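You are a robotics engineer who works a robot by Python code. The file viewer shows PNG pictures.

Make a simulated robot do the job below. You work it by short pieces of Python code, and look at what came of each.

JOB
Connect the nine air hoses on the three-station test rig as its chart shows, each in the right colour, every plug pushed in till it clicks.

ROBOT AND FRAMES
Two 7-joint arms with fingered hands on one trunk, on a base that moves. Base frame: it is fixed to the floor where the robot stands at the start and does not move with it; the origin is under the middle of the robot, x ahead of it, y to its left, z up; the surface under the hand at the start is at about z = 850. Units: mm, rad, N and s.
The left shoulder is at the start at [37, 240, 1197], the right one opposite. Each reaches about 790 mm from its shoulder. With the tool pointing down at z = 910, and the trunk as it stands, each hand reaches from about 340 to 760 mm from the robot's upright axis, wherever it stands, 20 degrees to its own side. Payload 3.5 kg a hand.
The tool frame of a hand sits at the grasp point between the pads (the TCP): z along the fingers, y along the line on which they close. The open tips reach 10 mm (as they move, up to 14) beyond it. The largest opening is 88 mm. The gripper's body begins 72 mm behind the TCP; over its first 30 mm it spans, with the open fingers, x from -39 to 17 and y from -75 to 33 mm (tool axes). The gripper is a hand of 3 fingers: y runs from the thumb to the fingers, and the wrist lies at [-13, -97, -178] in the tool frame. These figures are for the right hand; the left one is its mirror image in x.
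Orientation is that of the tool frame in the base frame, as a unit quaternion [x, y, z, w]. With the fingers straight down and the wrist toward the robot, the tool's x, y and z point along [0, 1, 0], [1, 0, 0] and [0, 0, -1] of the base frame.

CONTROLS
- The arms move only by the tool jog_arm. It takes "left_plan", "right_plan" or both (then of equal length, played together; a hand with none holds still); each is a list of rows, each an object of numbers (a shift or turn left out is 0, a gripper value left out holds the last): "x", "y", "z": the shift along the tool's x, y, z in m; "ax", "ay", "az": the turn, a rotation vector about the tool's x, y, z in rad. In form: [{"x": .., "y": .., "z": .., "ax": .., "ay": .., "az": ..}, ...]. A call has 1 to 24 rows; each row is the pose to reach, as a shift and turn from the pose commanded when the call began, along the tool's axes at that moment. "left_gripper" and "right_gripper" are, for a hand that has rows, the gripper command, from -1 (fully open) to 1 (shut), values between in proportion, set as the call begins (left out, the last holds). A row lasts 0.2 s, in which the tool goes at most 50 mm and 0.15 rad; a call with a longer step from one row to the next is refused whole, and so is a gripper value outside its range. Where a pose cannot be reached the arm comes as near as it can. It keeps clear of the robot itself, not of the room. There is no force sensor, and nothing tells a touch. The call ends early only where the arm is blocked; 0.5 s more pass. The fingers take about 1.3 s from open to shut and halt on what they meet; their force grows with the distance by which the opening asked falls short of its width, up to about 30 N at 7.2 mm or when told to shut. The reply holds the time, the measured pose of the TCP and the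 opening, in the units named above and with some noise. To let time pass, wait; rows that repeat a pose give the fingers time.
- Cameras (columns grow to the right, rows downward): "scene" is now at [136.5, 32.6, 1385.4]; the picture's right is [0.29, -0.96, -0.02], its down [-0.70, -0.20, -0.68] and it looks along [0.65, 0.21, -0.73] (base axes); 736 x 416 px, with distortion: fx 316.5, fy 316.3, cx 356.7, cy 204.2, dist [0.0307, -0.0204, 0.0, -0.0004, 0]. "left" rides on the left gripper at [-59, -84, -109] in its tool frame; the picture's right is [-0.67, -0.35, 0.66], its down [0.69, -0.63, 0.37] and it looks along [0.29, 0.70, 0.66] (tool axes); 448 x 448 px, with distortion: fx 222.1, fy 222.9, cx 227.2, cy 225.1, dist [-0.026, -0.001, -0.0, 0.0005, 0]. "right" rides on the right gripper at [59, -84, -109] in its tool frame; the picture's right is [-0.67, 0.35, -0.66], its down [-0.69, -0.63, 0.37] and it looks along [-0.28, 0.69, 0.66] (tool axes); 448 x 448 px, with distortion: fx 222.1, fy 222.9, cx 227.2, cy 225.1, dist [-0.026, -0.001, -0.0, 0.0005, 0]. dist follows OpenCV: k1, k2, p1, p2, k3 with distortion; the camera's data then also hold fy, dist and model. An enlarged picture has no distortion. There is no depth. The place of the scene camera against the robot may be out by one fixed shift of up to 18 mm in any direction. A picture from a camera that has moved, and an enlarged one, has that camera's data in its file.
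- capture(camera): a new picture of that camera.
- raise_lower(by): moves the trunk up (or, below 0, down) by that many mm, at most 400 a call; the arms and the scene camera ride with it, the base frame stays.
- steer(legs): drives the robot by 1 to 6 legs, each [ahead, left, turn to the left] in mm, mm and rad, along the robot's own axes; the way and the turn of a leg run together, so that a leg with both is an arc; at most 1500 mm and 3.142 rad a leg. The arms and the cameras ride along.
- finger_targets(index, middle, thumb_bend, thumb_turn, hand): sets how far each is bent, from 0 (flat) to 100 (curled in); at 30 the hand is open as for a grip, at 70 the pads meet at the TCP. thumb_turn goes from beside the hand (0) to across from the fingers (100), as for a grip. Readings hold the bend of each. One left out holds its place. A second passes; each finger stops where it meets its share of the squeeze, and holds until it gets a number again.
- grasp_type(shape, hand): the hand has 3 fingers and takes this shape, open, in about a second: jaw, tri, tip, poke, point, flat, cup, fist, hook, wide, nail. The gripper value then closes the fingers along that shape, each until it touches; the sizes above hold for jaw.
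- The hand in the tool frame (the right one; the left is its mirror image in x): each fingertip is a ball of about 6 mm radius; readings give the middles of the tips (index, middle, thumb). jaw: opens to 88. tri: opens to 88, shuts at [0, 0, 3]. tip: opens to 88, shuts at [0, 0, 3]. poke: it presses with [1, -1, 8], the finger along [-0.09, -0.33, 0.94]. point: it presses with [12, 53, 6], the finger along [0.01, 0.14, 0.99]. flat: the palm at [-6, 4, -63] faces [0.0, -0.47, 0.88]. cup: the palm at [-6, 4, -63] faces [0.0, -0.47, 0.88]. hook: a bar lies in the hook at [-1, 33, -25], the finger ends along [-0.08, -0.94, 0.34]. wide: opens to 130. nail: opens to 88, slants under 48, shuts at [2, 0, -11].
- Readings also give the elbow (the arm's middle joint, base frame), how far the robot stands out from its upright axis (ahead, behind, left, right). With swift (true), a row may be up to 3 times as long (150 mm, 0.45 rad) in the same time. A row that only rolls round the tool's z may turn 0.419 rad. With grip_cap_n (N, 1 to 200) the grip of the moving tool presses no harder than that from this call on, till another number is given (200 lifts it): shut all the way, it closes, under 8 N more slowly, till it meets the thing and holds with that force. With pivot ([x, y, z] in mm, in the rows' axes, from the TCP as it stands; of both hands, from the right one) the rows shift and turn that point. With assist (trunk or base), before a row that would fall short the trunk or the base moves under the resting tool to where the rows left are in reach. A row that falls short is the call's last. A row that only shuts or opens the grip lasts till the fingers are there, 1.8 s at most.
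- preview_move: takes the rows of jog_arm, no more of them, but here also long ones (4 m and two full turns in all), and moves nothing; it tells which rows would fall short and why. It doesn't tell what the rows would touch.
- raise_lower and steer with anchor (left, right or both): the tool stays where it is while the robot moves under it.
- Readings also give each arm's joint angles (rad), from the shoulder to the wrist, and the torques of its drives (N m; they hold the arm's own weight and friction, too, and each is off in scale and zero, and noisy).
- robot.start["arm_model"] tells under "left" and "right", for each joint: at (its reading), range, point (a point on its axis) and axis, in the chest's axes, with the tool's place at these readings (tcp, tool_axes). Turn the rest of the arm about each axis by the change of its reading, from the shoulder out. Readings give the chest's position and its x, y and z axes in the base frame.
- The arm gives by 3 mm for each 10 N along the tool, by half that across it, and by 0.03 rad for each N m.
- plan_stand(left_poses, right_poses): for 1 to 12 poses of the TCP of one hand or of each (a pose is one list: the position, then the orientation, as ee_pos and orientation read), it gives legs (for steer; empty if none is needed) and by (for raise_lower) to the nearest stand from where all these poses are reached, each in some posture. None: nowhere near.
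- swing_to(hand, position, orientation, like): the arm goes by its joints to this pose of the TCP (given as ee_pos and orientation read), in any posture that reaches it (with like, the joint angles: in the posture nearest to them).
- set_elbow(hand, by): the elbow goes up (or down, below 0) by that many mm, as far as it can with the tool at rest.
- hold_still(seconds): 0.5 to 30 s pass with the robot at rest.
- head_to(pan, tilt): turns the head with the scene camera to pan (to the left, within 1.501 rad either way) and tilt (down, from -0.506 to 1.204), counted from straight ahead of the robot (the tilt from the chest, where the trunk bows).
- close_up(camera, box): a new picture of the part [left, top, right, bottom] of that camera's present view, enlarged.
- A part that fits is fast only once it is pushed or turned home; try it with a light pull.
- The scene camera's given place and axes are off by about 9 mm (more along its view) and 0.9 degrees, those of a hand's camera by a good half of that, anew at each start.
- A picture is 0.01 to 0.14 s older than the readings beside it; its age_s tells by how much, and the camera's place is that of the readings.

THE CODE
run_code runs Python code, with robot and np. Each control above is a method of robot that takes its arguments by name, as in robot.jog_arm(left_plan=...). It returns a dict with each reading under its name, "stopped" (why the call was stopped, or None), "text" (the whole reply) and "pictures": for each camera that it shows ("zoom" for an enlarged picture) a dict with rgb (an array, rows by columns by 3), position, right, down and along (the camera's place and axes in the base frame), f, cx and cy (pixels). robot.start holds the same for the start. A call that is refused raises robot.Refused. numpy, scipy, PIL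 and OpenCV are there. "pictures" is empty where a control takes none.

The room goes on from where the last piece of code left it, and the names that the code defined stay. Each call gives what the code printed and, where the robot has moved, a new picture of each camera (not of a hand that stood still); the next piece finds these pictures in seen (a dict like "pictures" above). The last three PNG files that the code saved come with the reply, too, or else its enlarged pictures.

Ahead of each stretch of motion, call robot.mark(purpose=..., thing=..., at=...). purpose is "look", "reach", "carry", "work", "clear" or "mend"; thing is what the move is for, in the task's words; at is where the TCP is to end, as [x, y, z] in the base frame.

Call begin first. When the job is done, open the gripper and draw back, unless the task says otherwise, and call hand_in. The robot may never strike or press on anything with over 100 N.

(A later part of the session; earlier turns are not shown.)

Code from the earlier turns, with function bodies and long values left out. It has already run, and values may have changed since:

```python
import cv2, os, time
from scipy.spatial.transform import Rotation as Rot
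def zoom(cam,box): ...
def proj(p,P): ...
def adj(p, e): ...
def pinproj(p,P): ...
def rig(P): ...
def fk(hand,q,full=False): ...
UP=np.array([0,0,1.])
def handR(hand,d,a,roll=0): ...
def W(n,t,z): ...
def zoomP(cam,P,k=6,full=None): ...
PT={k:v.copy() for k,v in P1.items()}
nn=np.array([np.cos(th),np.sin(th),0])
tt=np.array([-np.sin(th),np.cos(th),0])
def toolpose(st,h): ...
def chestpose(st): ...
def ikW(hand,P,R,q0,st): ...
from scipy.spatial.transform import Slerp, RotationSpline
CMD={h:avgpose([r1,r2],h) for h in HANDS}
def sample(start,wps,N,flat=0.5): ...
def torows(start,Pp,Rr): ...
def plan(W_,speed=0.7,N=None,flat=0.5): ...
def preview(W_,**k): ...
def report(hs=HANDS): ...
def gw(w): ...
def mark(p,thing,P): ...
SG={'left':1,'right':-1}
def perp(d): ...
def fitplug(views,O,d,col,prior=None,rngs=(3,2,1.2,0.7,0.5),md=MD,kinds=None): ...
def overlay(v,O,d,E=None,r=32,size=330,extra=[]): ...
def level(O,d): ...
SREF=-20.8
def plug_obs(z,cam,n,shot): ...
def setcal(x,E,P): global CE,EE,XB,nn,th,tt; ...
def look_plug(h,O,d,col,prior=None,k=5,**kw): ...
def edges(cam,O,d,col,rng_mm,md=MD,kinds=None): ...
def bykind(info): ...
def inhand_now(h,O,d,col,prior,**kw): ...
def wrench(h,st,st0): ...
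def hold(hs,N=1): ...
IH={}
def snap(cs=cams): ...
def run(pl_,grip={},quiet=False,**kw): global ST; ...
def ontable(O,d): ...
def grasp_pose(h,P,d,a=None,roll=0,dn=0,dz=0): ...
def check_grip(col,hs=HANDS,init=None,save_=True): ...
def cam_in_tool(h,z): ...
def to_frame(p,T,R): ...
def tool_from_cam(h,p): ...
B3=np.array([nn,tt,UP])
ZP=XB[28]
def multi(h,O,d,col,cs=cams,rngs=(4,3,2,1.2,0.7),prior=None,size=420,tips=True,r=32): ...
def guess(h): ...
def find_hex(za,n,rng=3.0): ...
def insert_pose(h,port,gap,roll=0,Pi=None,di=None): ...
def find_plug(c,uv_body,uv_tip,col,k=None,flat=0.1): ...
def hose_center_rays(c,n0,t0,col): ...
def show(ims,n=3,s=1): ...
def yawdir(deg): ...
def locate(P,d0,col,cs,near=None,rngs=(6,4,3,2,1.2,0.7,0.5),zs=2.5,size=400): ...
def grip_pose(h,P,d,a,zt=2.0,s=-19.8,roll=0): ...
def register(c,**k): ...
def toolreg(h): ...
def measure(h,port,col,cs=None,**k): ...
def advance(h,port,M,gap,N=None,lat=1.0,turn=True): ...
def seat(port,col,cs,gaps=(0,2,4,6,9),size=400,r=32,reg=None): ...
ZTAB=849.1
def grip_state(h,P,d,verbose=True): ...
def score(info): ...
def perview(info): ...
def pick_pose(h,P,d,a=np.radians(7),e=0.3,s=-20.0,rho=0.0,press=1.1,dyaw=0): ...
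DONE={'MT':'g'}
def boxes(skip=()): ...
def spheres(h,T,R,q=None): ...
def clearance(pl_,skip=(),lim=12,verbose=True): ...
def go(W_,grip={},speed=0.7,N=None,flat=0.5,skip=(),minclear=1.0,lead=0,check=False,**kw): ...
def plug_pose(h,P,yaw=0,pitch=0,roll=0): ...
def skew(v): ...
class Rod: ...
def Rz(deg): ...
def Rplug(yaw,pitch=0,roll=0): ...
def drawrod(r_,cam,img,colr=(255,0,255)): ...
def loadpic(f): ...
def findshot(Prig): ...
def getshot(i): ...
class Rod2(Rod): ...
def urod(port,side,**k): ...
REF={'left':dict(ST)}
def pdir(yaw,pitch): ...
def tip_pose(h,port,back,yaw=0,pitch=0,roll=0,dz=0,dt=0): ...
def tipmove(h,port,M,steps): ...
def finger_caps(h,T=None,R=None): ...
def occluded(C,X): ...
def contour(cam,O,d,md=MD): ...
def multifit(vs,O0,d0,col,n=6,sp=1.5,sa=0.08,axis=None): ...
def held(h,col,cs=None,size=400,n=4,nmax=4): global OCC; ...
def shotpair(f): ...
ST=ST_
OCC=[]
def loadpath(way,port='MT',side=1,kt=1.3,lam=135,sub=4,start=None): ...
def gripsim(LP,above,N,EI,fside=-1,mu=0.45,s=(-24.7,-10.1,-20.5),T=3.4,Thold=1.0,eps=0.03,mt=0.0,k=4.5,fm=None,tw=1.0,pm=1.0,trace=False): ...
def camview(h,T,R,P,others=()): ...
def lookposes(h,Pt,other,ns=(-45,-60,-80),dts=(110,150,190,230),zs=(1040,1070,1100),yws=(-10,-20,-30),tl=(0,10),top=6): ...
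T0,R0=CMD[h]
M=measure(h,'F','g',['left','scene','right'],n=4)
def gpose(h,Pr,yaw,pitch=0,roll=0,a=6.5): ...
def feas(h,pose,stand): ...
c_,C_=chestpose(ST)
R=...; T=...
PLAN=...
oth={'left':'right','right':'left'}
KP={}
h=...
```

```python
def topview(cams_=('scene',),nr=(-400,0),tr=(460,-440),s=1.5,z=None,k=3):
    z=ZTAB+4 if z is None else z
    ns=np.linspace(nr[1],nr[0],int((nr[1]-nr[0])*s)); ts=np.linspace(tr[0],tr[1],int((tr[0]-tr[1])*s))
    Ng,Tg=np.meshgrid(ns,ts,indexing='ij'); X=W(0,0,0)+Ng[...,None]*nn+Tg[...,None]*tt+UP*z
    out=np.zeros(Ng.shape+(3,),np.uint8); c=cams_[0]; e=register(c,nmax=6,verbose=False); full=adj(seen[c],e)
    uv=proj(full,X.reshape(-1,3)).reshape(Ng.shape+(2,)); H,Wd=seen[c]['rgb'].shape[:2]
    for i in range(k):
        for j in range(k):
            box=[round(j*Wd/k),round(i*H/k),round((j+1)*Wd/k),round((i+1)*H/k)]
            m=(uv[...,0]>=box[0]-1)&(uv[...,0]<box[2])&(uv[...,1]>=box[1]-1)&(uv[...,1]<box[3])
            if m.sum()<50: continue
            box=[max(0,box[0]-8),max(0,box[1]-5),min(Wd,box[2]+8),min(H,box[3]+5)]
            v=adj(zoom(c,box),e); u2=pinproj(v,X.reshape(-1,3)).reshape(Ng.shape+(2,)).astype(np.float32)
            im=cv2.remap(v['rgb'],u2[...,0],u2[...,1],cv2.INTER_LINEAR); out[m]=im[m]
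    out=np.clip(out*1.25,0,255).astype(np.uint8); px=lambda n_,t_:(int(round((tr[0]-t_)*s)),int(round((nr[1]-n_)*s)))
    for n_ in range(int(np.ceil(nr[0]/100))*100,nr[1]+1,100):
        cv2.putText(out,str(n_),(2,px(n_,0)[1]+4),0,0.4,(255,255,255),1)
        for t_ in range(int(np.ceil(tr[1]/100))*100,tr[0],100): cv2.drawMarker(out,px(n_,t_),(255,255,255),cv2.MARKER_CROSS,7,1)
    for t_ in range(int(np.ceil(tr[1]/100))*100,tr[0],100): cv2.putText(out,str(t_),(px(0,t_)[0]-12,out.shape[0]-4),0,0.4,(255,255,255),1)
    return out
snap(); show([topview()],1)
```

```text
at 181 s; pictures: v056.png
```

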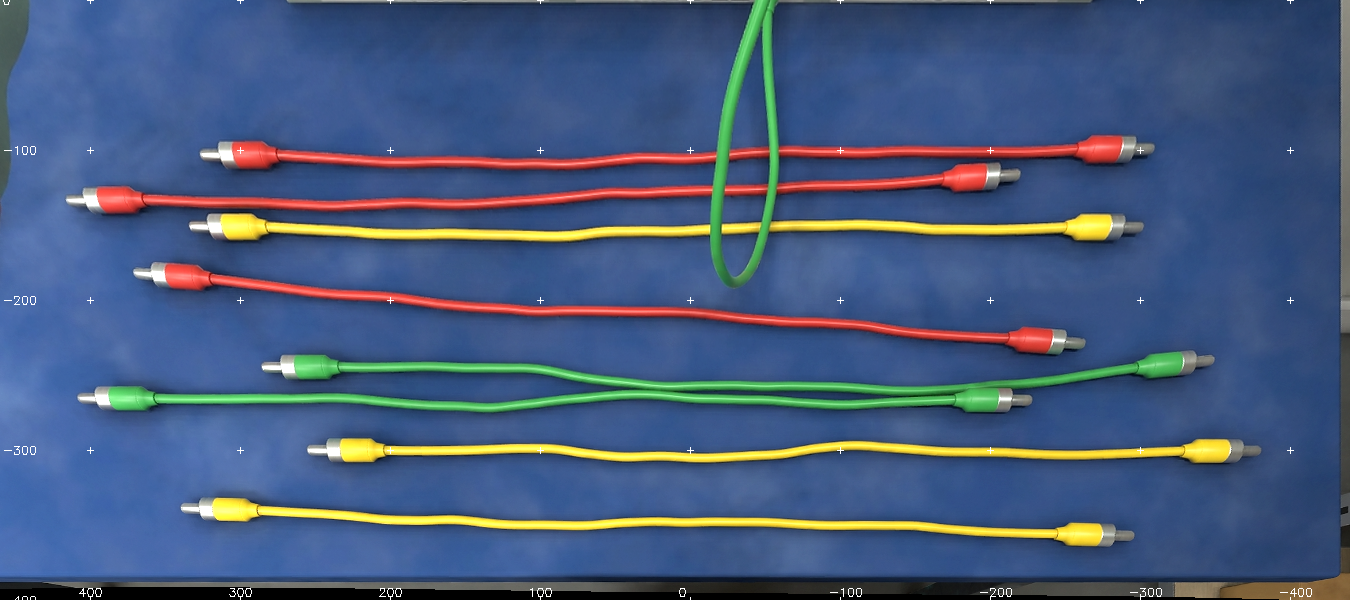

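```python
def freerod(Pheld,yaw,**k):
    """hose lying straight, anchored at the held plug (whose nose points along yaw)"""
    R=Rplug(yaw); r_=Rod2(np.array(Pheld)-R[:,0]*15.1,R@Rz(180),lam=135,kt=1.3,**k); r_.relax(30); r_.relax(30); r_.cur=(np.array(Pheld,float),R); return r_
def dragto(r_,P,R,steps=8):
    P0,R0=r_.cur
    for u in np.linspace(0,1,steps+1)[1:]:
        Ru=Slerp([0,1],Rot.from_matrix([R0,R]))(u).as_matrix(); Pu=P0+(np.array(P)-P0)*u
        Rs0=r_.fk()[1][0]; r_.PA=(Pu-Ru[:,0]*15.1)/100; r_.RA=Ru@Rz(180)
        q=r_.q.as_matrix(); q[0]=r_.RA.T@Rs0; r_.q=Rot.from_matrix(q); r_.relax(40)
    r_.cur=(np.array(P,float),R)
def rootload(r_):
    rv=r_.q[0].as_rotvec()*[r_.kt,1,1]*r_.k[0]*10; return (Rz(180)@rv*[1,-1,1])[[2,1,0]]
def freeplug(r_):
    P,R=r_.plug(); return P.round(0),round(float(np.degrees(np.arctan2(R[1,0],R[0,0]))))
def loopdist(X,skip=()):
    Xd=np.array([np.interp(np.linspace(0,len(X)-1,120),np.arange(len(X)),X[:,k]) for k in range(3)]).T
    return {k:round(float(np.linalg.norm(Xd[:,None]-L[None],axis=2).min())) for k,L in LOOPS.items() if k not in skip}
def densify(X,n=90): return np.array([np.interp(np.linspace(0,len(X)-1,n),np.arange(len(X)),X[:,k]) for k in range(3)]).T
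r_=urod('MT',1,lam=135,kt=1.3); r_.moveto([-70,200,858],Rplug(10,-3))
for P_,y_,p_ in (([-78,125,1005],3,14),([-70,10,1092],0,19),([-20.5,-55,1120.9],0,0)): r_.moveto(P_,Rplug(y_,p_))
LOOPS={'F':densify(r_.X*100)}; print((r_.X*100).round(0)[::2])
def plotrods(Xs,cols=None,s=0.8):
    im=np.full((int(420*s)+int(330*s),int(1000*s),3),255,np.uint8)
    top=lambda X:np.c_[(500-X[:,1])*s,(330-X[:,0])*s].astype(np.int32); fr=lambda X:np.c_[(500-X[:,1])*s,(1175-X[:,2])*s].astype(np.int32)
    cv2.rectangle(im,(0,int(330*s)),(int(930*s),int(720*s)),(200,200,255),1)
    for L in LOOPS.values():
        cv2.polylines(im,[top(L),fr(L)],False,(0,160,0),2)
    for i,X in enumerate(Xs):
        c=(int(255*(i+1)/len(Xs)),60,int(255*(1-(i+1)/len(Xs)))); cv2.polylines(im,[top(X),fr(X)],False,c,1,cv2.LINE_AA); cv2.circle(im,tuple(map(int,top(X)[-1])),3,c,-1)
    return im
fr=freerod([-100,-270,856.5],-90); Xs=[fr.X*100]
for P_,y_,p_,ro in (([-100,-262,900],-78,6,0),([-92,-205,935],-42,12,5),([-72,-142,908],-10,8,12),([-47,-122,885],0,0,14),([-21,-122,885],0,0,14)):
    dragto(fr,P_,Rplug(y_,p_,ro)); Xs.append(fr.X*100); print(P_,rootload(fr).round(1),freeplug(fr),loopdist(fr.X*100))
show([plotrods(Xs)],1)
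```

```text
[[ -36.  -48.  885.]
 [ -88.  -51.  878.]
 [-140.  -52.  870.]
 [-190.  -41.  879.]
 [-224.  -24.  915.]
 [-227.  -12.  966.]
 [-206.  -12. 1014.]
 [-172.  -22. 1053.]
 [-132.  -37. 1084.]
 [ -87.  -49. 1108.]
 [ -36.  -54. 1120.]
 [  -0.  -55. 1120.]]
[-100, -262, 900] [-2.8  4.5 -0. ] (array([-100.,  289.,  855.]), 90) {'F': 18}
[-92, -205, 935] [-3.4  6.6 -0. ] (array([-96., 308., 855.]), 91) {'F': 7}
[-72, -142, 908] [-4.  6. -0.] (array([-85., 325., 855.]), 78) {'F': 16}
[-47, -122, 885] [-5.7  6.6 -0. ] (array([-83., 328., 855.]), 69) {'F': 14}
[-21, -122, 885] [-7.3  7.1  0. ] (array([-84., 326., 855.]), 64) {'F': 9}
at 181 s; pictures: v057.png
```

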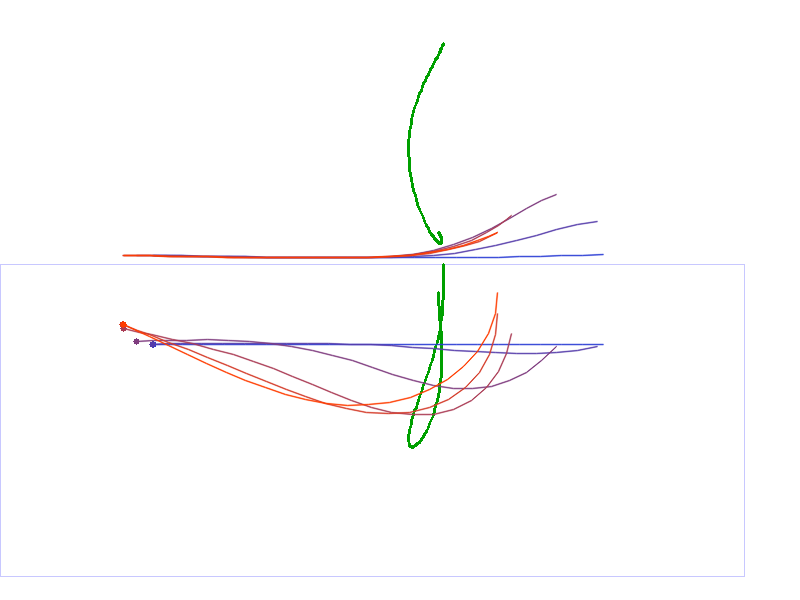

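```python
_clear0=globals().get('_clear0',clearance)
def clearance(pl_,skip=(),lim=12,verbose=True):
    c=_clear0(pl_,skip,lim,verbose); worst={}
    for h in pl_:
        q=np.array(ST[h+'_joint angles'])
        for i,(T,R) in enumerate(zip(*pl_[h])):
            q,ok=ikW(h,T,R,q,ST)
            for n,c_,r_ in spheres(h,T,R,q):
                for k,L in LOOPS.items():
                    if k in skip and n in('tip','thumbip','pip'): continue
                    dd=np.linalg.norm(L-rig(c_),axis=1).min()-r_-3
                    if dd<worst.get((h,n,k),(1e9,))[0]: worst[h,n,k]=(dd,i+1)
    bad=sorted([(round(float(v[0]),1),k,v[1]) for k,v in worst.items() if v[0]<lim+8])
    if verbose and bad: print('   loops:',bad[:6])
    return min([c]+[v[0] for v in worst.values()])
A0=np.radians(5.5)
def ppose(h,P,d,**k): return pick_pose(h,P,d,**{**dict(a=A0,e=0.0,s=-20.5,press=0.9),**k})
def hover(h,P,d,up=22):
    G=ppose(h,P,d); return G[0]+UP*up,G[1]
def slerpR(R0,R1,u): return Slerp([0,1],Rot.from_matrix([R0,R1]))(u).as_matrix()
def findplug(n_,t_,yaw,col,cs=('scene',),z=None,dy=(0,10,-10),rngs=(6,4,3,2,1.2,0.7,0.5)):
    P=W(n_,t_,z or ZP+0.5); reg={c:register(c,near=P,nmax=5,verbose=False) for c in cs}; vs=[]
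    for c in cs:
        dist=(P-seen[c]['position'])@seen[c]['along']
        vs.append(adj(zoomP(c,P+yawdir(yaw)*8,k=6 if c=='scene' or dist>190 else 4),reg[c]))
    zs=0.7 if len(cs)==1 else 2.5; res=[]
    for y_ in dy:
        for ds in (0,4,-4):
            d0=yawdir(yaw+y_); res.append(fitplug(vs,P+d0*ds-d0*SREF,d0,col,rngs=rngs,prior=lambda O,d:np.array([d[2]/0.12,((O+d*SREF)[2]-(z or ZP+0.5))/zs])))
    O,d,info=max(res,key=lambda r_:score(r_[2]))
    print('plug at',rig(O+d*SREF),'yaw %.1f pitch %.1f'%(yawof(d),np.degrees(np.arcsin(d[2]))),'inl',perview(info),'/',info['n'])
    return O+d*SREF,d,[overlay(v,O,d,r=38,size=400)*1.25 for v in vs]
def yawof(d): return float(np.degrees(np.arctan2(d@tt,d@nn)))
PR,dR,ims=findplug(-100,-272,-90,'r')
HV=hover('right',PR,dR)
TL0,RL0=CMD['left']; RLw=handR('left',yawdir(68),A0)
WL=[(TL0+UP*24-nn*10,RL0),(W(-75,90,1120),slerpR(RL0,RLw,0.25)),(W(-100,290,1000),slerpR(RL0,RLw,0.85)),(W(-100,325,950),RLw)]
WR=[(W(-80,-240,1010),slerpR(CMD['right'][1],HV[1],0.35)),(HV[0]+UP*35,slerpR(CMD['right'][1],HV[1],0.92)),HV]
mark('reach','red hose plug for RIGHT CLAMP',HV[0])
go({'left':WL,'right':WR},grip={'left':gw(26),'right':gw(26)},lead=2,skip=('F',),speed=0.7)
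PR,dR,ims=findplug(*rig(PR)[:2],yawof(dR),'r',('right','scene'),dy=(0,))
grip_state('right',PR,dR)
g_=seat('F','g',['scene'])
show(ims+g_[3],3)
```

```text
plug at [-101.78 -271.26  856.18] yaw -91.0 pitch 1.7 inl [107] / 120
   clearance: [(6.9, ('left', 'tip', 'beam'), 1), (7.6, ('left', 'pip', 'beam'), 1), (9.7, ('left', 'thumbbase', 'beam'), 1), (11.4, ('left', 'palm', 'beam'), 1)]
left at [-100.1  324.1  950.1] off [-0.1 -0.9  0.1] [ 0.1 -0.2 -0.3] w 25.6 q [ 0.44  1.11 -0.28  1.95  1.36 -1.39  0.61] elbow [-438.  498. 1075.]
right at [-101.5 -272.1  881.3] off [-0.1 -0.9 -0. ] [ 0.2  0.4 -0.1] w 26.3 q [ 0.64  1.02 -0.75  1.97  0.98 -1.55  1.41] elbow [-398. -471. 1070.]
plug at [-102.06 -270.92  856.78] yaw -90.8 pitch 1.6 inl [66, 18] / 112
   in tool [ 3.3  0.4 24. ] [-1.    0.01  0.09] | s [-25.1  -9.7 -20.4] side [ 18.7  18.3 -20.6] above [20.  22.6 21.7] e=21.3 heights [27.4 30.5 29.6]
SEAT F gap -0.68 side [-0.13 -0.09] yaw,pitch [0.7 1.4] inl [58]
at 187 s; pictures: scene, right, left, v058.png
```

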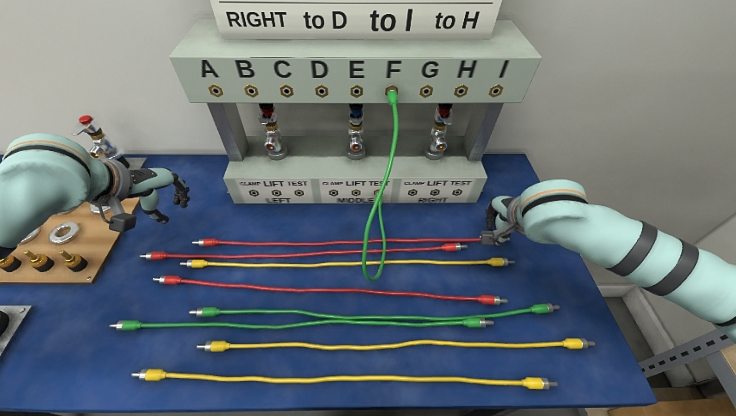

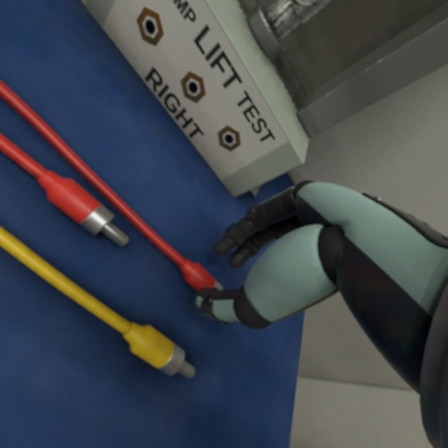

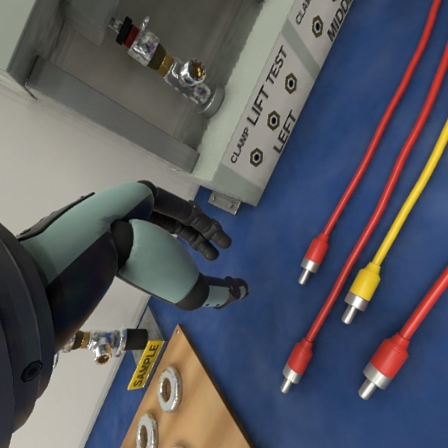

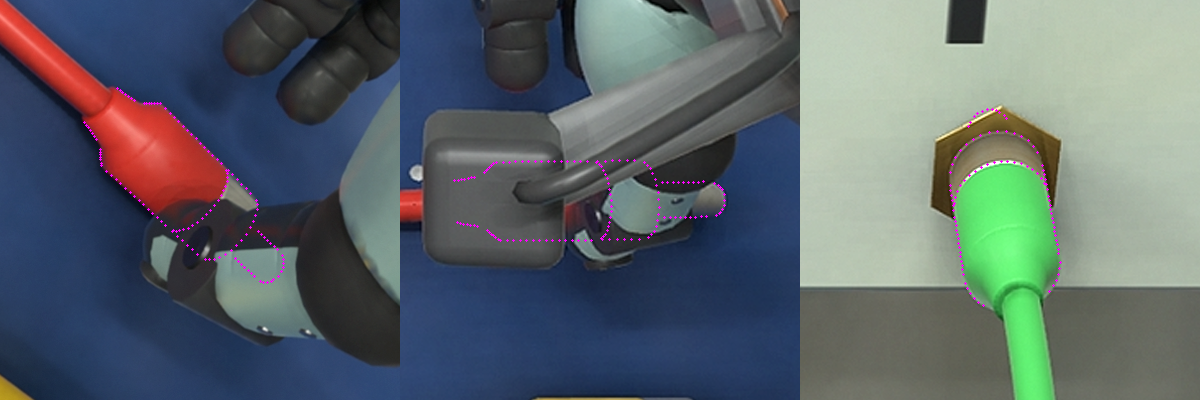

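```python
def pick(h,P,d,col,thing,cap=15,cs=None,**k):
    G=ppose(h,P,d,**k); off=toolreg(h)[0]-CMD[h][0]
    G=(G[0]-(off-UP*off[2])-UP*np.clip(off[2]-1.0,-1.0,1.0)*0.7,G[1])
    mark('reach',thing,G[0]); go({h:[G]},N=3,flat=0.5)
    run(hold([h],2),grip={h:1},grip_cap_n=cap)
    IH[h]=((P-toolpose(ST,h)[0])@CMD[h][1],d@CMD[h][1])
    O,d2,ims=held(h,col,cs or [h,'scene'],n=4); print('   tips',ST[h+'_fingertips']); return O,d2,ims
O,d,ims=pick('right',PR,dR,'r','red hose plug for RIGHT CLAMP',a=np.radians(4),rho=np.radians(-1))
show(ims,len(ims))
```

```text
right at [-101.8 -272.6  860.3] off [-1.  -1.7  0.2] [ 0.1 -0.  -0.3] w 26.7 q [ 0.61  1.   -0.76  1.93  0.94 -1.48  1.38] elbow [-400. -466. 1062.]
right at [-101.9 -272.2  860. ] off [-1.  -1.2 -0.1] [ 0.   0.1 -0.3] w 10.8 q [ 0.61  1.   -0.76  1.93  0.94 -1.47  1.38] elbow [-400. -466. 1062.]
   fit 62.0 of 93; next other pose [(53.3, array([ 2.1,  1.2, -3.1]))]
right holds at [-102.85 -270.4   857.53] yaw -93.5 pitch 0.9 inl {'right': 44, 'scene': 23} w 10.8
   in tool [ 1.5 -0.7  2.8] [-1.   -0.04  0.08] | s [-25.  -10.2 -20. ] side [ 12.   12.5 -11.1] above [-1.2  0.7  0.7] e=0.1 heights [7.  9.1 9.3]
   tips [[5.2, 11.5, 3.6], [-9.7, 11.3, 3.0], [1.1, -11.8, 2.2]]
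at 190 s; pictures: scene, right, v059.png
```

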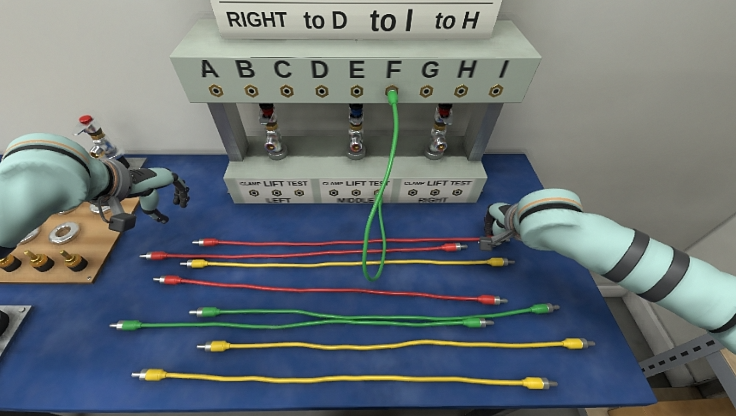

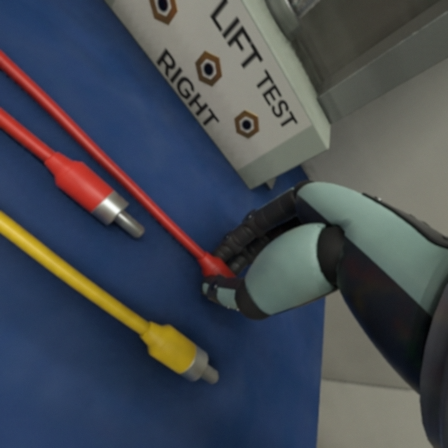

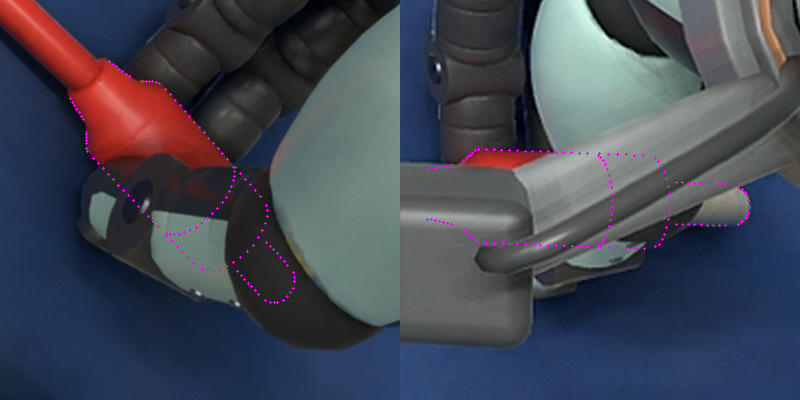

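```python
h='right'
wp=[plug_pose(h,W(-101,-262,898),-82,6),plug_pose(h,W(-92,-205,930),-44,12,5),plug_pose(h,W(-70,-140,903),-10,9,12),tip_pose(h,'RC',9,0,5,14)]
mark('carry','red hose plug to RIGHT CLAMP',wp[-1][0])
go({h:wp},speed=0.8)
M=measure(h,'RC','r',[h,'scene'],n=8)
print(ST[h+'_fingertips'])
show(M['ims'],len(M['ims']))
```

```text
right at [ -42.6 -120.6  885.1] off [0.8 1.4 0.2] [-0.1  0.2 -0.2] w 10.6 q [ 0.93  0.73 -0.83  1.24  2.23 -1.19 -1.07] elbow [-316. -387. 1070.]
   fit 67.8 of 100; next other pose [(43.5, array([-2. , -7.6,  5. ]))]
right holds at [ -44.19 -120.66  881.04] yaw -0.7 pitch 6.4 inl {'right': 32, 'scene': 40} w 10.6
   in tool [ 1.1 -0.1  3.9] [-1.   -0.04  0.05] | s [-24.4 -10.6 -19. ] side [ 10.6  11.8 -10.8] above [0.4 1.5 1.5] e=1.2 heights [34.6 37.4 31. ]
   RC tip [-8.92  0.92  0.12] collar [-23.53   1.09  -1.53] | tcp off [-0.37  0.4   0.11]
[[4.2, 10.7, 3.3], [-9.7, 11.3, 3.0], [-0.3, -10.9, 2.5]]
at 194 s; pictures: scene, right, v060.png
```

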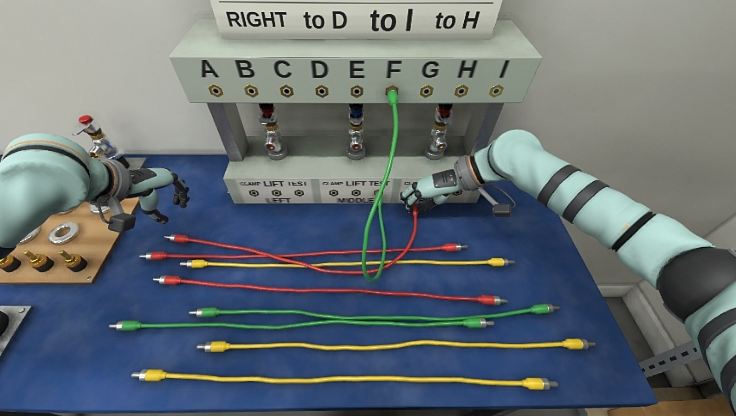

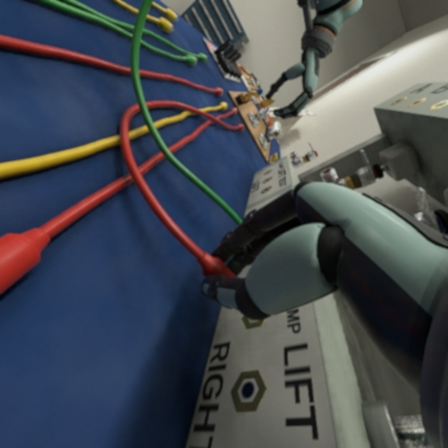

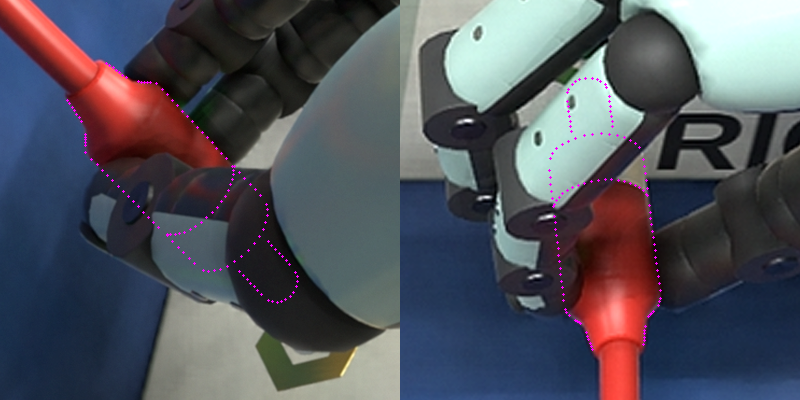

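```python
def enter(h,port,col,M,thing,cs,pitch=(4,3),dep=4):
    mark('work',thing,tipmove(h,port,M,[(15,0,0)])[0][0]); REF[h]=dict(ST)
    go({h:tipmove(h,port,M,[(-3,0,pitch[0]),(dep,0,pitch[1])])},N=4,flat=0.5,skip=(port,))
    M=measure(h,port,col,cs,n=4); print('   force',wrench(h,ST,REF[h])[0].round(1)); return M
M=enter('right','RC','r',M,'red hose plug into RIGHT CLAMP',['right','scene'])
show(M['ims'],len(M['ims']))
```

```text
right at [ -30.9 -123.8  887. ] off [-0.4 -0.5  0.1] [ 0.   0.1 -0.2] w 9.5 q [ 1.    0.68 -0.83  1.08  2.31 -1.3  -1.07] elbow [-299. -364. 1075.]
   fit 54.9 of 82; next other pose [(44.3, array([ 0.4, -3.2,  2.7]))]
right holds at [ -32.24 -123.22  881.92] yaw 1.7 pitch 4.6 inl {'right': 20, 'scene': 41} w 9.5
   in tool [ 1.8 -1.1  3.9] [-1.   -0.01  0.03] | s [-25.4 -10.1 -19.6] side [  9.6  10.5 -10.3] above [1.2 1.7 2.2] e=1.8 heights [35.9 37.9 32.5]
   RC tip [ 3.13 -0.16 -0.12] collar [-11.52  -0.6   -1.3 ] | tcp off [-0.48  0.24 -0.66]
   force [-3.9 -0.4  0.4]
at 195 s; pictures: scene, right, v061.png
```

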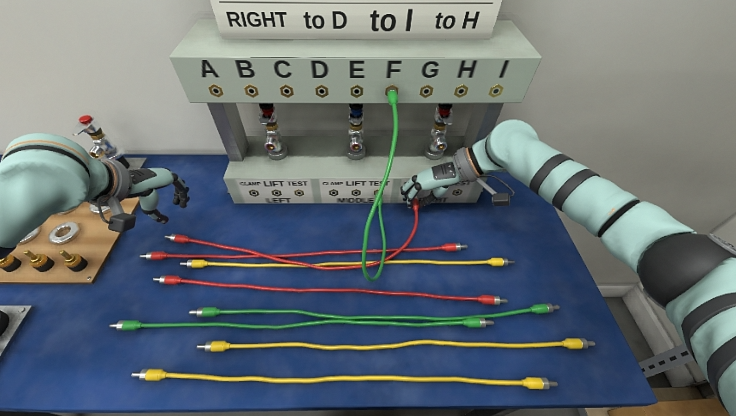

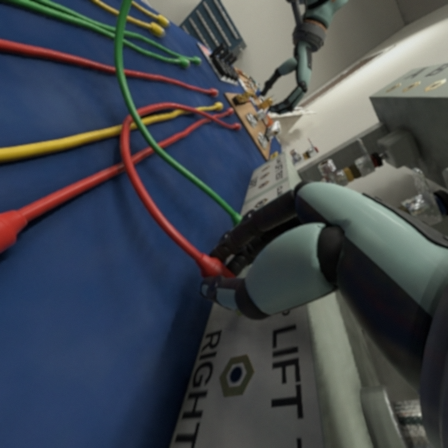

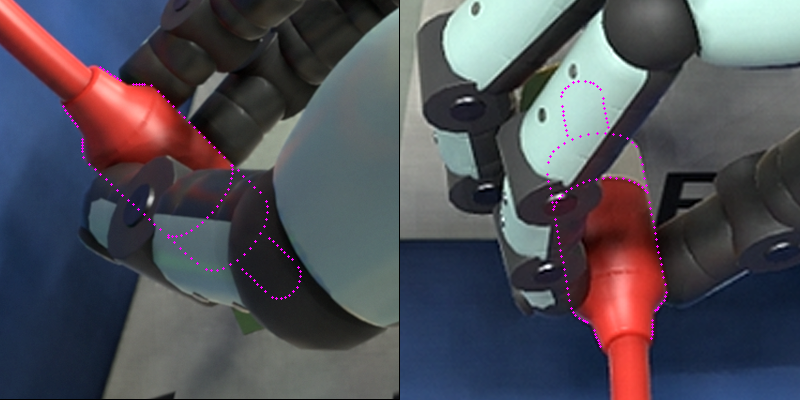

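```python
def push1(h,port,col,M,cs,dep=14,ff=0.8,cap=20):
    w=tipmove(h,port,M,[(7,0,1),(dep,0,0)]); w[1]=(w[1][0]+tt*SG[h]*ff,w[1][1])
    go({h:w},N=4,flat=0.5,skip=(port,),minclear=-3,grip={h:1},grip_cap_n=cap)
    M=measure(h,port,col,cs,n=4); M['F']=wrench(h,ST,REF[h])[0]; print('   force',M['F'].round(1)); return M
M=push1('right','RC','r',M,['right','scene'])
show(M['ims'],len(M['ims']))
```

```text
clearance: [(4.9, ('right', 'pip', 'base'), 4), (4.9, ('right', 'tip', 'base'), 4), (6.3, ('right', 'thumbbase', 'base'), 4), (6.9, ('right', 'ring', 'valve2'), 4), (9.0, ('right', 'wrist', 'beam'), 4)]
right at [ -22.9 -122.   891.3] off [-3.6  0.9  1.6] [0.1 0.3 0.1] w 8.7 q [ 1.05  0.63 -0.84  0.94  2.38 -1.39 -1.03] elbow [-286. -349. 1080.]
   fit 62.8 of 97; next other pose []
right holds at [ -25.43 -121.33  885.71] yaw -0.2 pitch -1.9 inl {'right': 30, 'scene': 38} w 8.7
   in tool [2.  0.  4.4] [-1.   -0.02  0.06] | s [-23.2  -9.4 -19.7] side [ 10.3  10.6 -11.2] above [1.4 2.4 2. ] e=1.9 heights [40.6 41.2 35.8]
   RC tip [10.05  0.53 -0.36] collar [-4.65  0.58  0.12] | tcp off [-4.25  0.43  0.35]
   force [-14.9   2.1  -0.5]
at 196 s; pictures: scene, right, v062.png
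```

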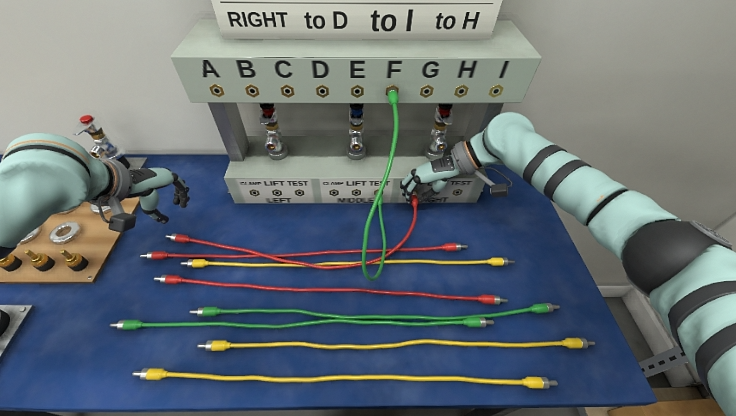

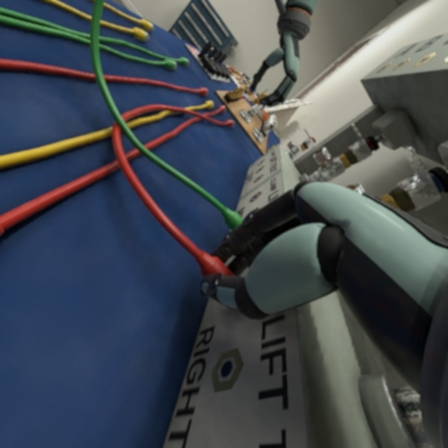

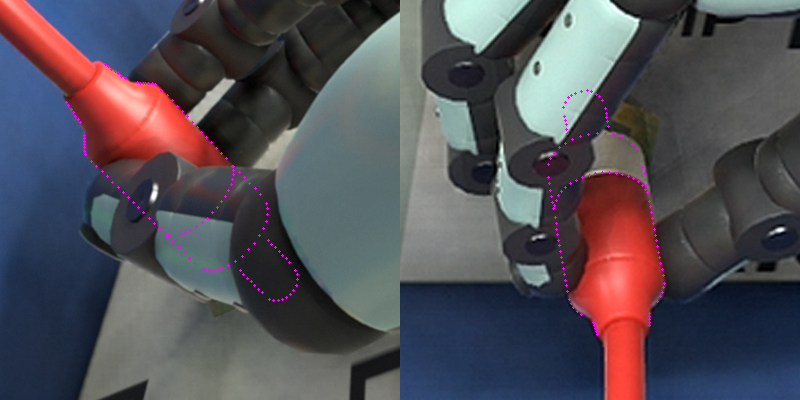

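```python
print(wrench('right',ST,REF['right']),ST['right_fingertips'],np.array(ST['right_joint torques'])-np.array(REF['right']['right_joint torques']))
T,R=toolreg('right')
for n,c,r_ in spheres('right',T,R): print(n,rig(c).round(0),r_,end='; ')
z1=zoomP('scene',W(-20,-200,990),k=4); z2=zoomP('left',W(-20,-140,920),k=6)
show([cv2.resize(z1['rgb'],(792,448))*1.3],1); show([z2['rgb']*1.3],1)
```

```text
(array([-14.94,   2.09,  -0.48]), array([ 0.04, -0.84, -0.82])) [[4.0, 10.4, 2.9], [-9.8, 10.3, 2.7], [1.0, -11.2, 2.5]] [ 4.5   2.74  1.66 -2.53 -0.62  1.01 -0.33]
wrist [ -15. -260. 1039.] 53; ring [ -14. -217. 1005.] 39; ring [ -14. -200.  993.] 37; palm [ -16. -170.  976.] 28; palm [ -18. -142.  968.] 26; knuckle [ -14. -118.  964.] 12; knuckle [ -36. -118.  963.] 12; thumbbase [ -25. -171.  938.] 18; pip [-15. -92. 932.] 8; pip [-34. -97. 927.] 8; thumbip [ -24. -153.  897.] 8; tip [ -15. -106.  891.] 6; tip [ -23. -137.  883.] 6; camera [ -90. -247.  981.] 21;
at 196 s; pictures: v063.png, v064.png
```

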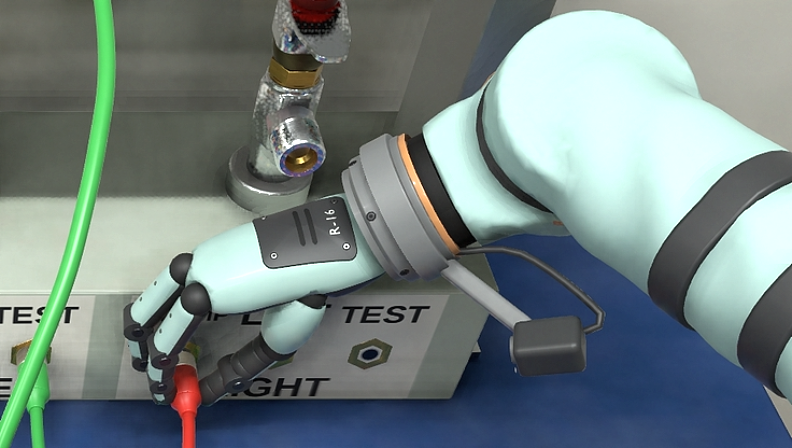

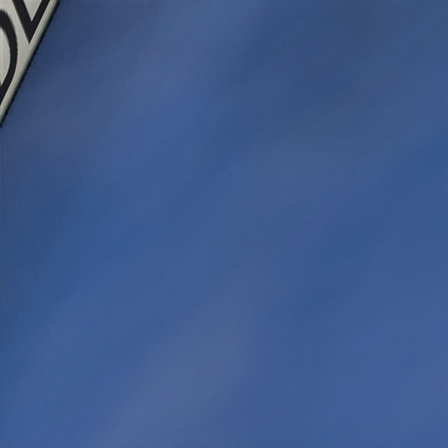

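```python
def push2(h,port,col,M,cs,fw=None,cap=24,gain=1.2):
    T0,R0=CMD[h]; e=PT[port]-(M['O']+M['d']*SREF); e=e-nn*(e@nn); dep=(M['O']+M['d']*14.7-PT[port])@nn
    fw=fw or float(np.clip(15-dep+1.5,3,8))
    go({h:[(T0+e*gain+nn*fw*0.3,R0),(T0+e*gain+nn*fw,R0)]},N=3,flat=0.5,minclear=-7,skip=(port,),grip={h:1},grip_cap_n=cap)
    M=measure(h,port,col,cs,n=4); M['F']=wrench(h,ST,REF[h])[0]; M['lat']=e*gain; print('   force',M['F'].round(1),wrench(h,ST,REF[h])[1].round(2)); return M
M=push2('right','RC','r',M,['right','scene'])
show(M['ims'],len(M['ims']))
```

```text
clearance: [(-1.5, ('right', 'tip', 'base'), 3), (-1.0, ('right', 'pip', 'base'), 3), (0.3, ('right', 'thumbbase', 'base'), 3), (0.8, ('right', 'ring', 'valve2'), 3), (5.5, ('right', 'thumbip', 'base'), 3), (9.1, ('right', 'wrist', 'beam'), 3)]
right at [ -16.9 -123.   889.2] off [-4.   0.7  0.5] [0.2 0.2 0.1] w 7.8 q [ 1.07  0.6  -0.84  0.88  2.39 -1.41 -1.05] elbow [-283. -338. 1086.]
   fit 64.5 of 93; next other pose [(48.0, array([-0.2, -4.8,  3.8]))]
right holds at [ -20.46 -121.98  884.98] yaw -0.3 pitch -0.3 inl {'right': 26, 'scene': 46} w 7.8
   in tool [ 3.8 -0.1  4.1] [-1.   -0.02  0.03] | s [-23.7  -7.5 -19.6] side [  9.8  10.7 -11.7] above [1.4 1.9 2. ] e=1.8 heights [39.6 40.2 35. ]
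   RC tip [15.04 -0.14 -0.09] collar [ 0.34 -0.08 -0.02] | tcp off [-3.9   0.82  0.35]
   force [-17.2   2.5   2.2] [-0.09 -0.82 -0.8 ]
at 197 s; pictures: scene, right, v065.png
```

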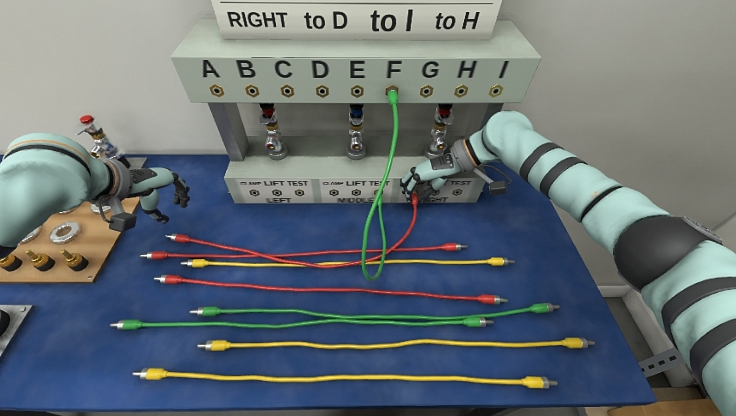

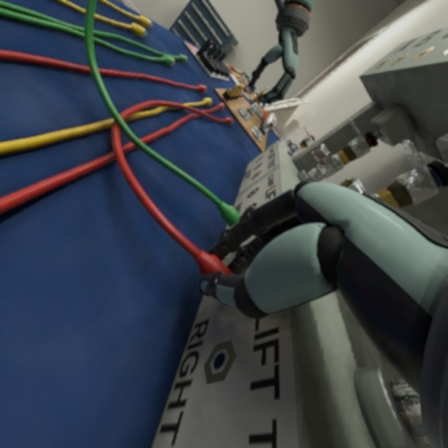

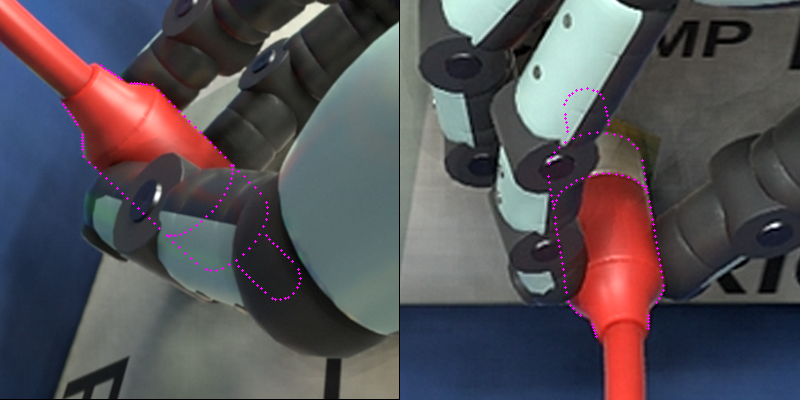

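```python
def pull(h,port,col,M,cs,back=11):
    T0,R0=CMD[h]; F0=dict(ST)
    go({h:[(T0-nn*back,R0)]},N=2,flat=0.5,minclear=-7,skip=(port,))
    M=measure(h,port,col,cs,n=4); M['F']=wrench(h,ST,REF[h])[0]; print('   force',M['F'].round(1)); return M
M=pull('right','RC','r',M,['right','scene'])
show(M['ims'],len(M['ims'])); show([topview()],1)
```

```text
clearance: [(3.6, ('right', 'pip', 'base'), 1), (4.0, ('right', 'tip', 'base'), 1), (5.0, ('right', 'thumbbase', 'base'), 1), (6.1, ('right', 'ring', 'valve2'), 1), (9.8, ('right', 'wrist', 'beam'), 1), (11.0, ('right', 'thumbip', 'base'), 1)]
right at [ -19.4 -123.5  889.6] off [4.5 0.2 0.9] [ 0.  -0.  -0.1] w 7.8 q [ 1.04  0.64 -0.84  0.97  2.36 -1.37 -1.02] elbow [-285. -353. 1082.]
   fit 59.5 of 89; next other pose [(50.5, array([ 0. , -1.8,  1.3]))]
right holds at [ -20.52 -122.58  884.5 ] yaw 1.0 pitch 0.8 inl {'right': 29, 'scene': 37} w 7.8
   in tool [ 0.6 -0.3  4.1] [-1.    0.01  0.03] | s [-26.4  -8.8 -19.7] side [ 10.8  10.4 -10.7] above [0.6 2.5 2.5] e=1.9 heights [38.5 40.5 35.2]
   RC tip [14.97  0.02  0.1 ] collar [ 0.27 -0.24 -0.1 ] | tcp off [ 3.86  0.37 -0.13]
   force [5.5 0.2 1.7]
at 198 s; pictures: scene, v066.png, v067.png
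```

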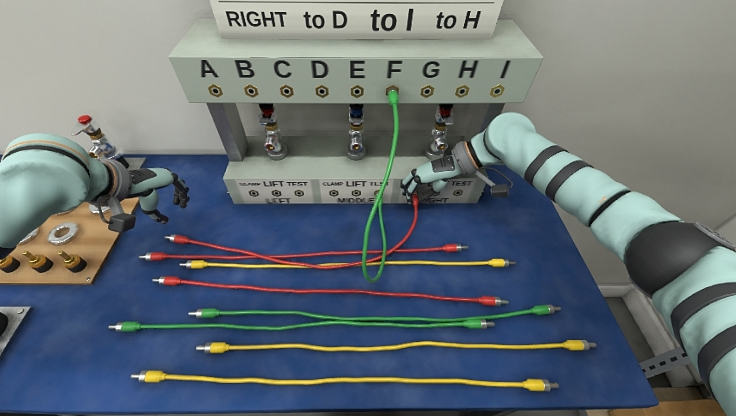

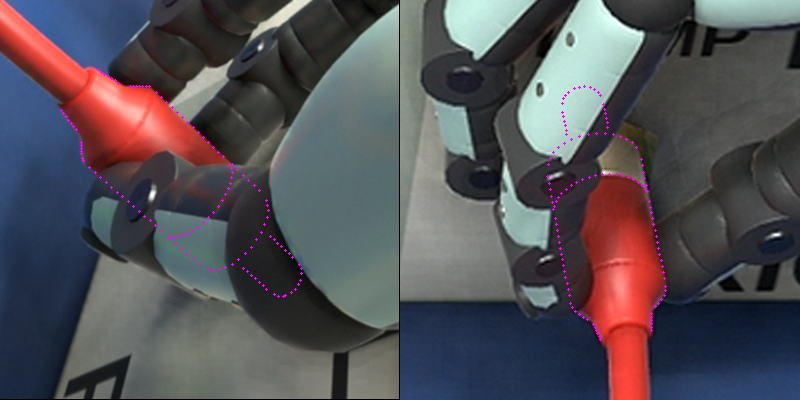

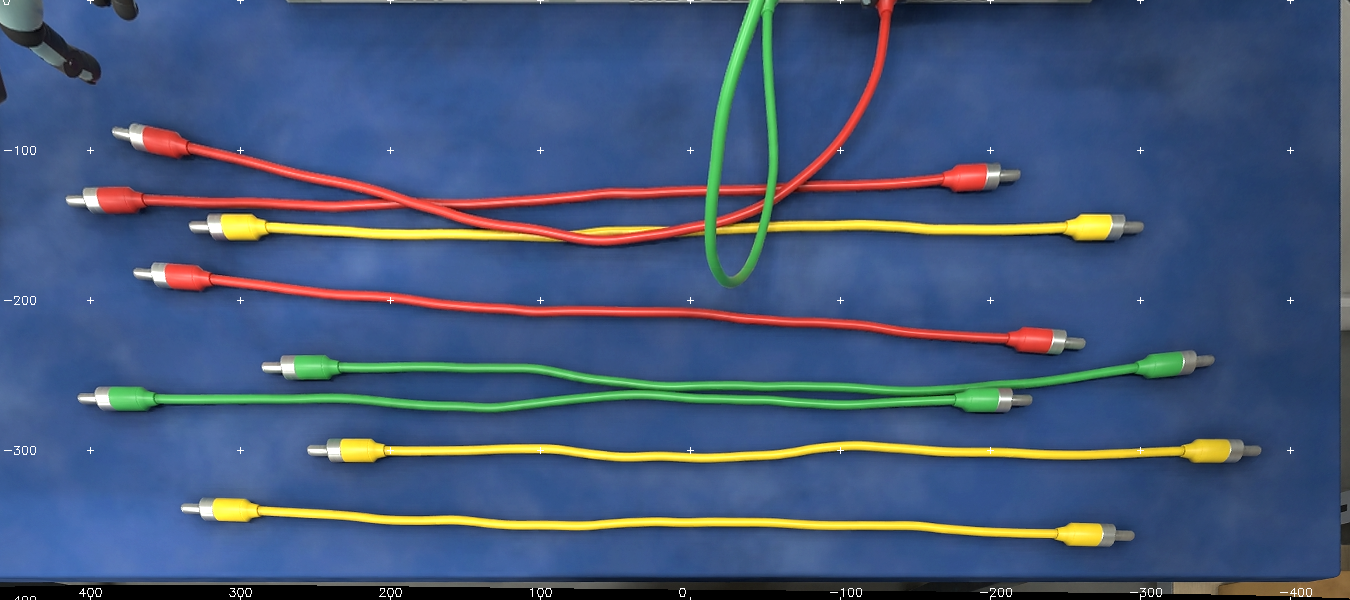

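```python
DONE['RC']='r'
PL,dL,ims=findplug(-94,351,77,'r',('left','scene'))
def simcarry(port,side,way,sub=2,show_=True,mid=None):
    r_=urod(port,side,lam=135,kt=1.3)
    if mid: r_.moveto(mid[0],Rplug(*mid[1:]))
    r_.moveto(way[0][0],Rplug(*way[0][1:]),steps=14); Xs=[r_.X*100]
    for a,b in zip(way[:-1],way[1:]):
        for u in np.linspace(0,1,sub+1)[1:]:
            P=np.array(a[0])*(1-u)+np.array(b[0])*u; an=np.array(a[1:])*(1-u)+np.array(b[1:])*u
            r_.moveto(P,Rplug(*an),steps=5); Xs.append(r_.X*100); print(P.round(0),an.round(0),'load',r_.load().round(1),'F',np.round(np.linalg.norm(r_.Fh)*100),loopdist(r_.X*100))
    return r_,Xs
way=[(list(rig(PL)),yawof(dL),0),([-100,330,900],66,6),([-110,240,1000],32,17),([-85,120,1085],6,21),([-43,55,1112],0,14),([-20.5,55,1120.9],0,0)]
r_,Xs=simcarry('RC',1,way)
show(ims,2); show([plotrods(Xs)],1)
```

```text
plug at [-97.98 345.95 856.68] yaw 78.8 pitch 1.0 inl [123, 96] / 244
[-99. 338. 878.] [72.  3.] load [-0.5  3.8 -0.5] F 123.0 {'F': 9}
[-100.  330.  900.] [66.  6.] load [ 0.5  5.  -0.4] F 134.0 {'F': 9}
[-105.  285.  950.] [49. 12.] load [1.3 7.2 0.2] F 146.0 {'F': 14}
[-110.  240. 1000.] [32. 17.] load [2.9 8.8 1.1] F 160.0 {'F': 17}
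[ -98.  180. 1042.] [19. 19.] load [ 1.7 10.1  2. ] F 168.0 {'F': 23}
[ -85.  120. 1085.] [ 6. 21.] load [ 1.1 11.1  2.9] F 182.0 {'F': 23}
[ -64.   88. 1098.] [ 3. 18.] load [-0.3 11.7  3.2] F 185.0 {'F': 20}
[ -43.   55. 1112.] [ 0. 14.] load [-1.3 12.   3.5] F 186.0 {'F': 11}
[ -32.   55. 1116.] [0. 7.] load [-0.9 13.2  3.7] F 188.0 {'F': 3}
[ -20.   55. 1121.] [0. 0.] load [-0.4 14.4  3.8] F 212.0 {'F': 7}
at 198 s; pictures: v068.png, v069.png
```

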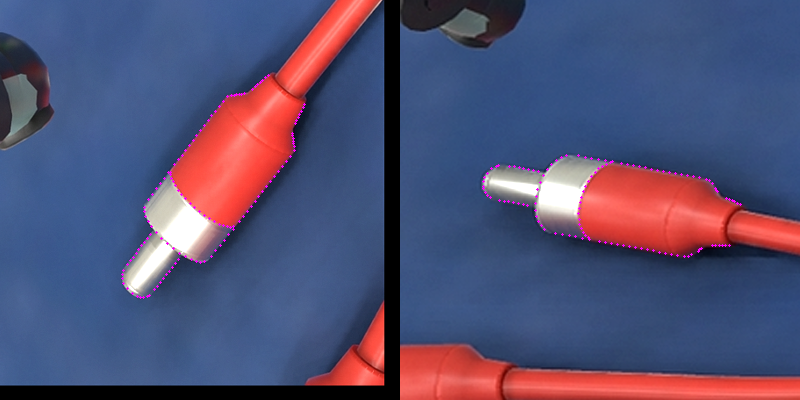

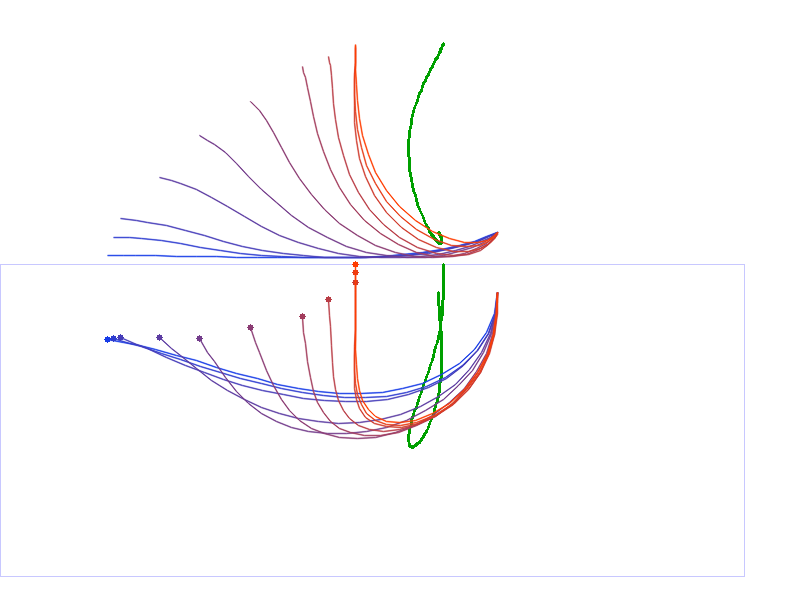

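```python
def tipcheck(h,P,d,col,cs):
    global OCC
    reg={c:register(c,near=P,nmax=5,verbose=False) for c in cs}
    vs=[adj(zoomP(c,P+d*8,k=4 if c==h else 6),reg[c]) for c in cs]; OCC=finger_caps(h); z0=P[2]
    O,d2,info=fitplug(vs,P-d*SREF,d,col,rngs=(4,3,2,1.2,0.7,0.5),prior=lambda O,d_:np.r_[(O+d_*SREF-P)/np.array([6,6,1.0]),(d_-d)/np.array([.2,.2,.03])]); OCC=[]
    print('plug at',rig(O+d2*SREF),'yaw %.1f pitch %.1f'%(yawof(d2),np.degrees(np.arcsin(d2[2]))),'inl',perview(info),'/',info['n'])
    L,side,up=grip_state(h,O+d2*SREF,d2)
    return O+d2*SREF,d2,L,side,[overlay(v,O,d2,r=38,size=400)*1.25 for v in vs]
def reachpath(h,G,via=(),up=(28,)):
    return list(via)+[(G[0]+UP*u,G[1]) for u in up]+[G]
h='left'; G=ppose(h,PL,dL,a=np.radians(7.5)); G=(G[0]+UP*0.3,G[1])
T0,R0=CMD['right']; RRw=handR('right',yawdir(-55),A0)
WR=[(T0+UP*22-tt*5-nn*8,R0),(W(-85,-190,935),slerpR(R0,RRw,0.3)),(W(-170,-290,965),RRw)]
mark('reach','red hose plug for port D',G[0])
go({h:reachpath(h,G),'right':WR},grip={'right':gw(26)},lead=2,skip=('RC',),speed=0.7)
PL,dL,L,side,ims=tipcheck(h,PL,dL,'r',[h,'scene'])
g_=seat('RC','r',['scene'])
show(ims+g_[3],3)
```

```text
clearance: [(-6.6, ('right', 'wrist', 'beam'), 4), (8.8, ('right', 'pip', 'base'), 1), (9.5, ('right', 'tip', 'base'), 1), (10.0, ('right', 'thumbbase', 'base'), 1), (11.5, ('right', 'ring', 'valve2'), 1)]
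Traceback (most recent call last):
  File "code138", line 15, in <module>
    go({h:reachpath(h,G),'right':WR},grip={'right':gw(26)},lead=2,skip=('RC',),speed=0.7)
    ~~^^^^^^^^^^^^^^^^^^^^^^^^^^^^^^^^^^^^^^^^^^^^^^^^^^^^^^^^^^^^^^^^^^^^^^^^^^^^^^^^^^^
  File "code78", line 46, in go
    if c<minclear: raise RuntimeError('too close: %.1f'%c)
                   ^^^^^^^^^^^^^^^^^^^^^^^^^^^^^^^^^^^^^^^
RuntimeError: too close: -6.6
at 198 s; pictures: none, as the robot has not moved
```

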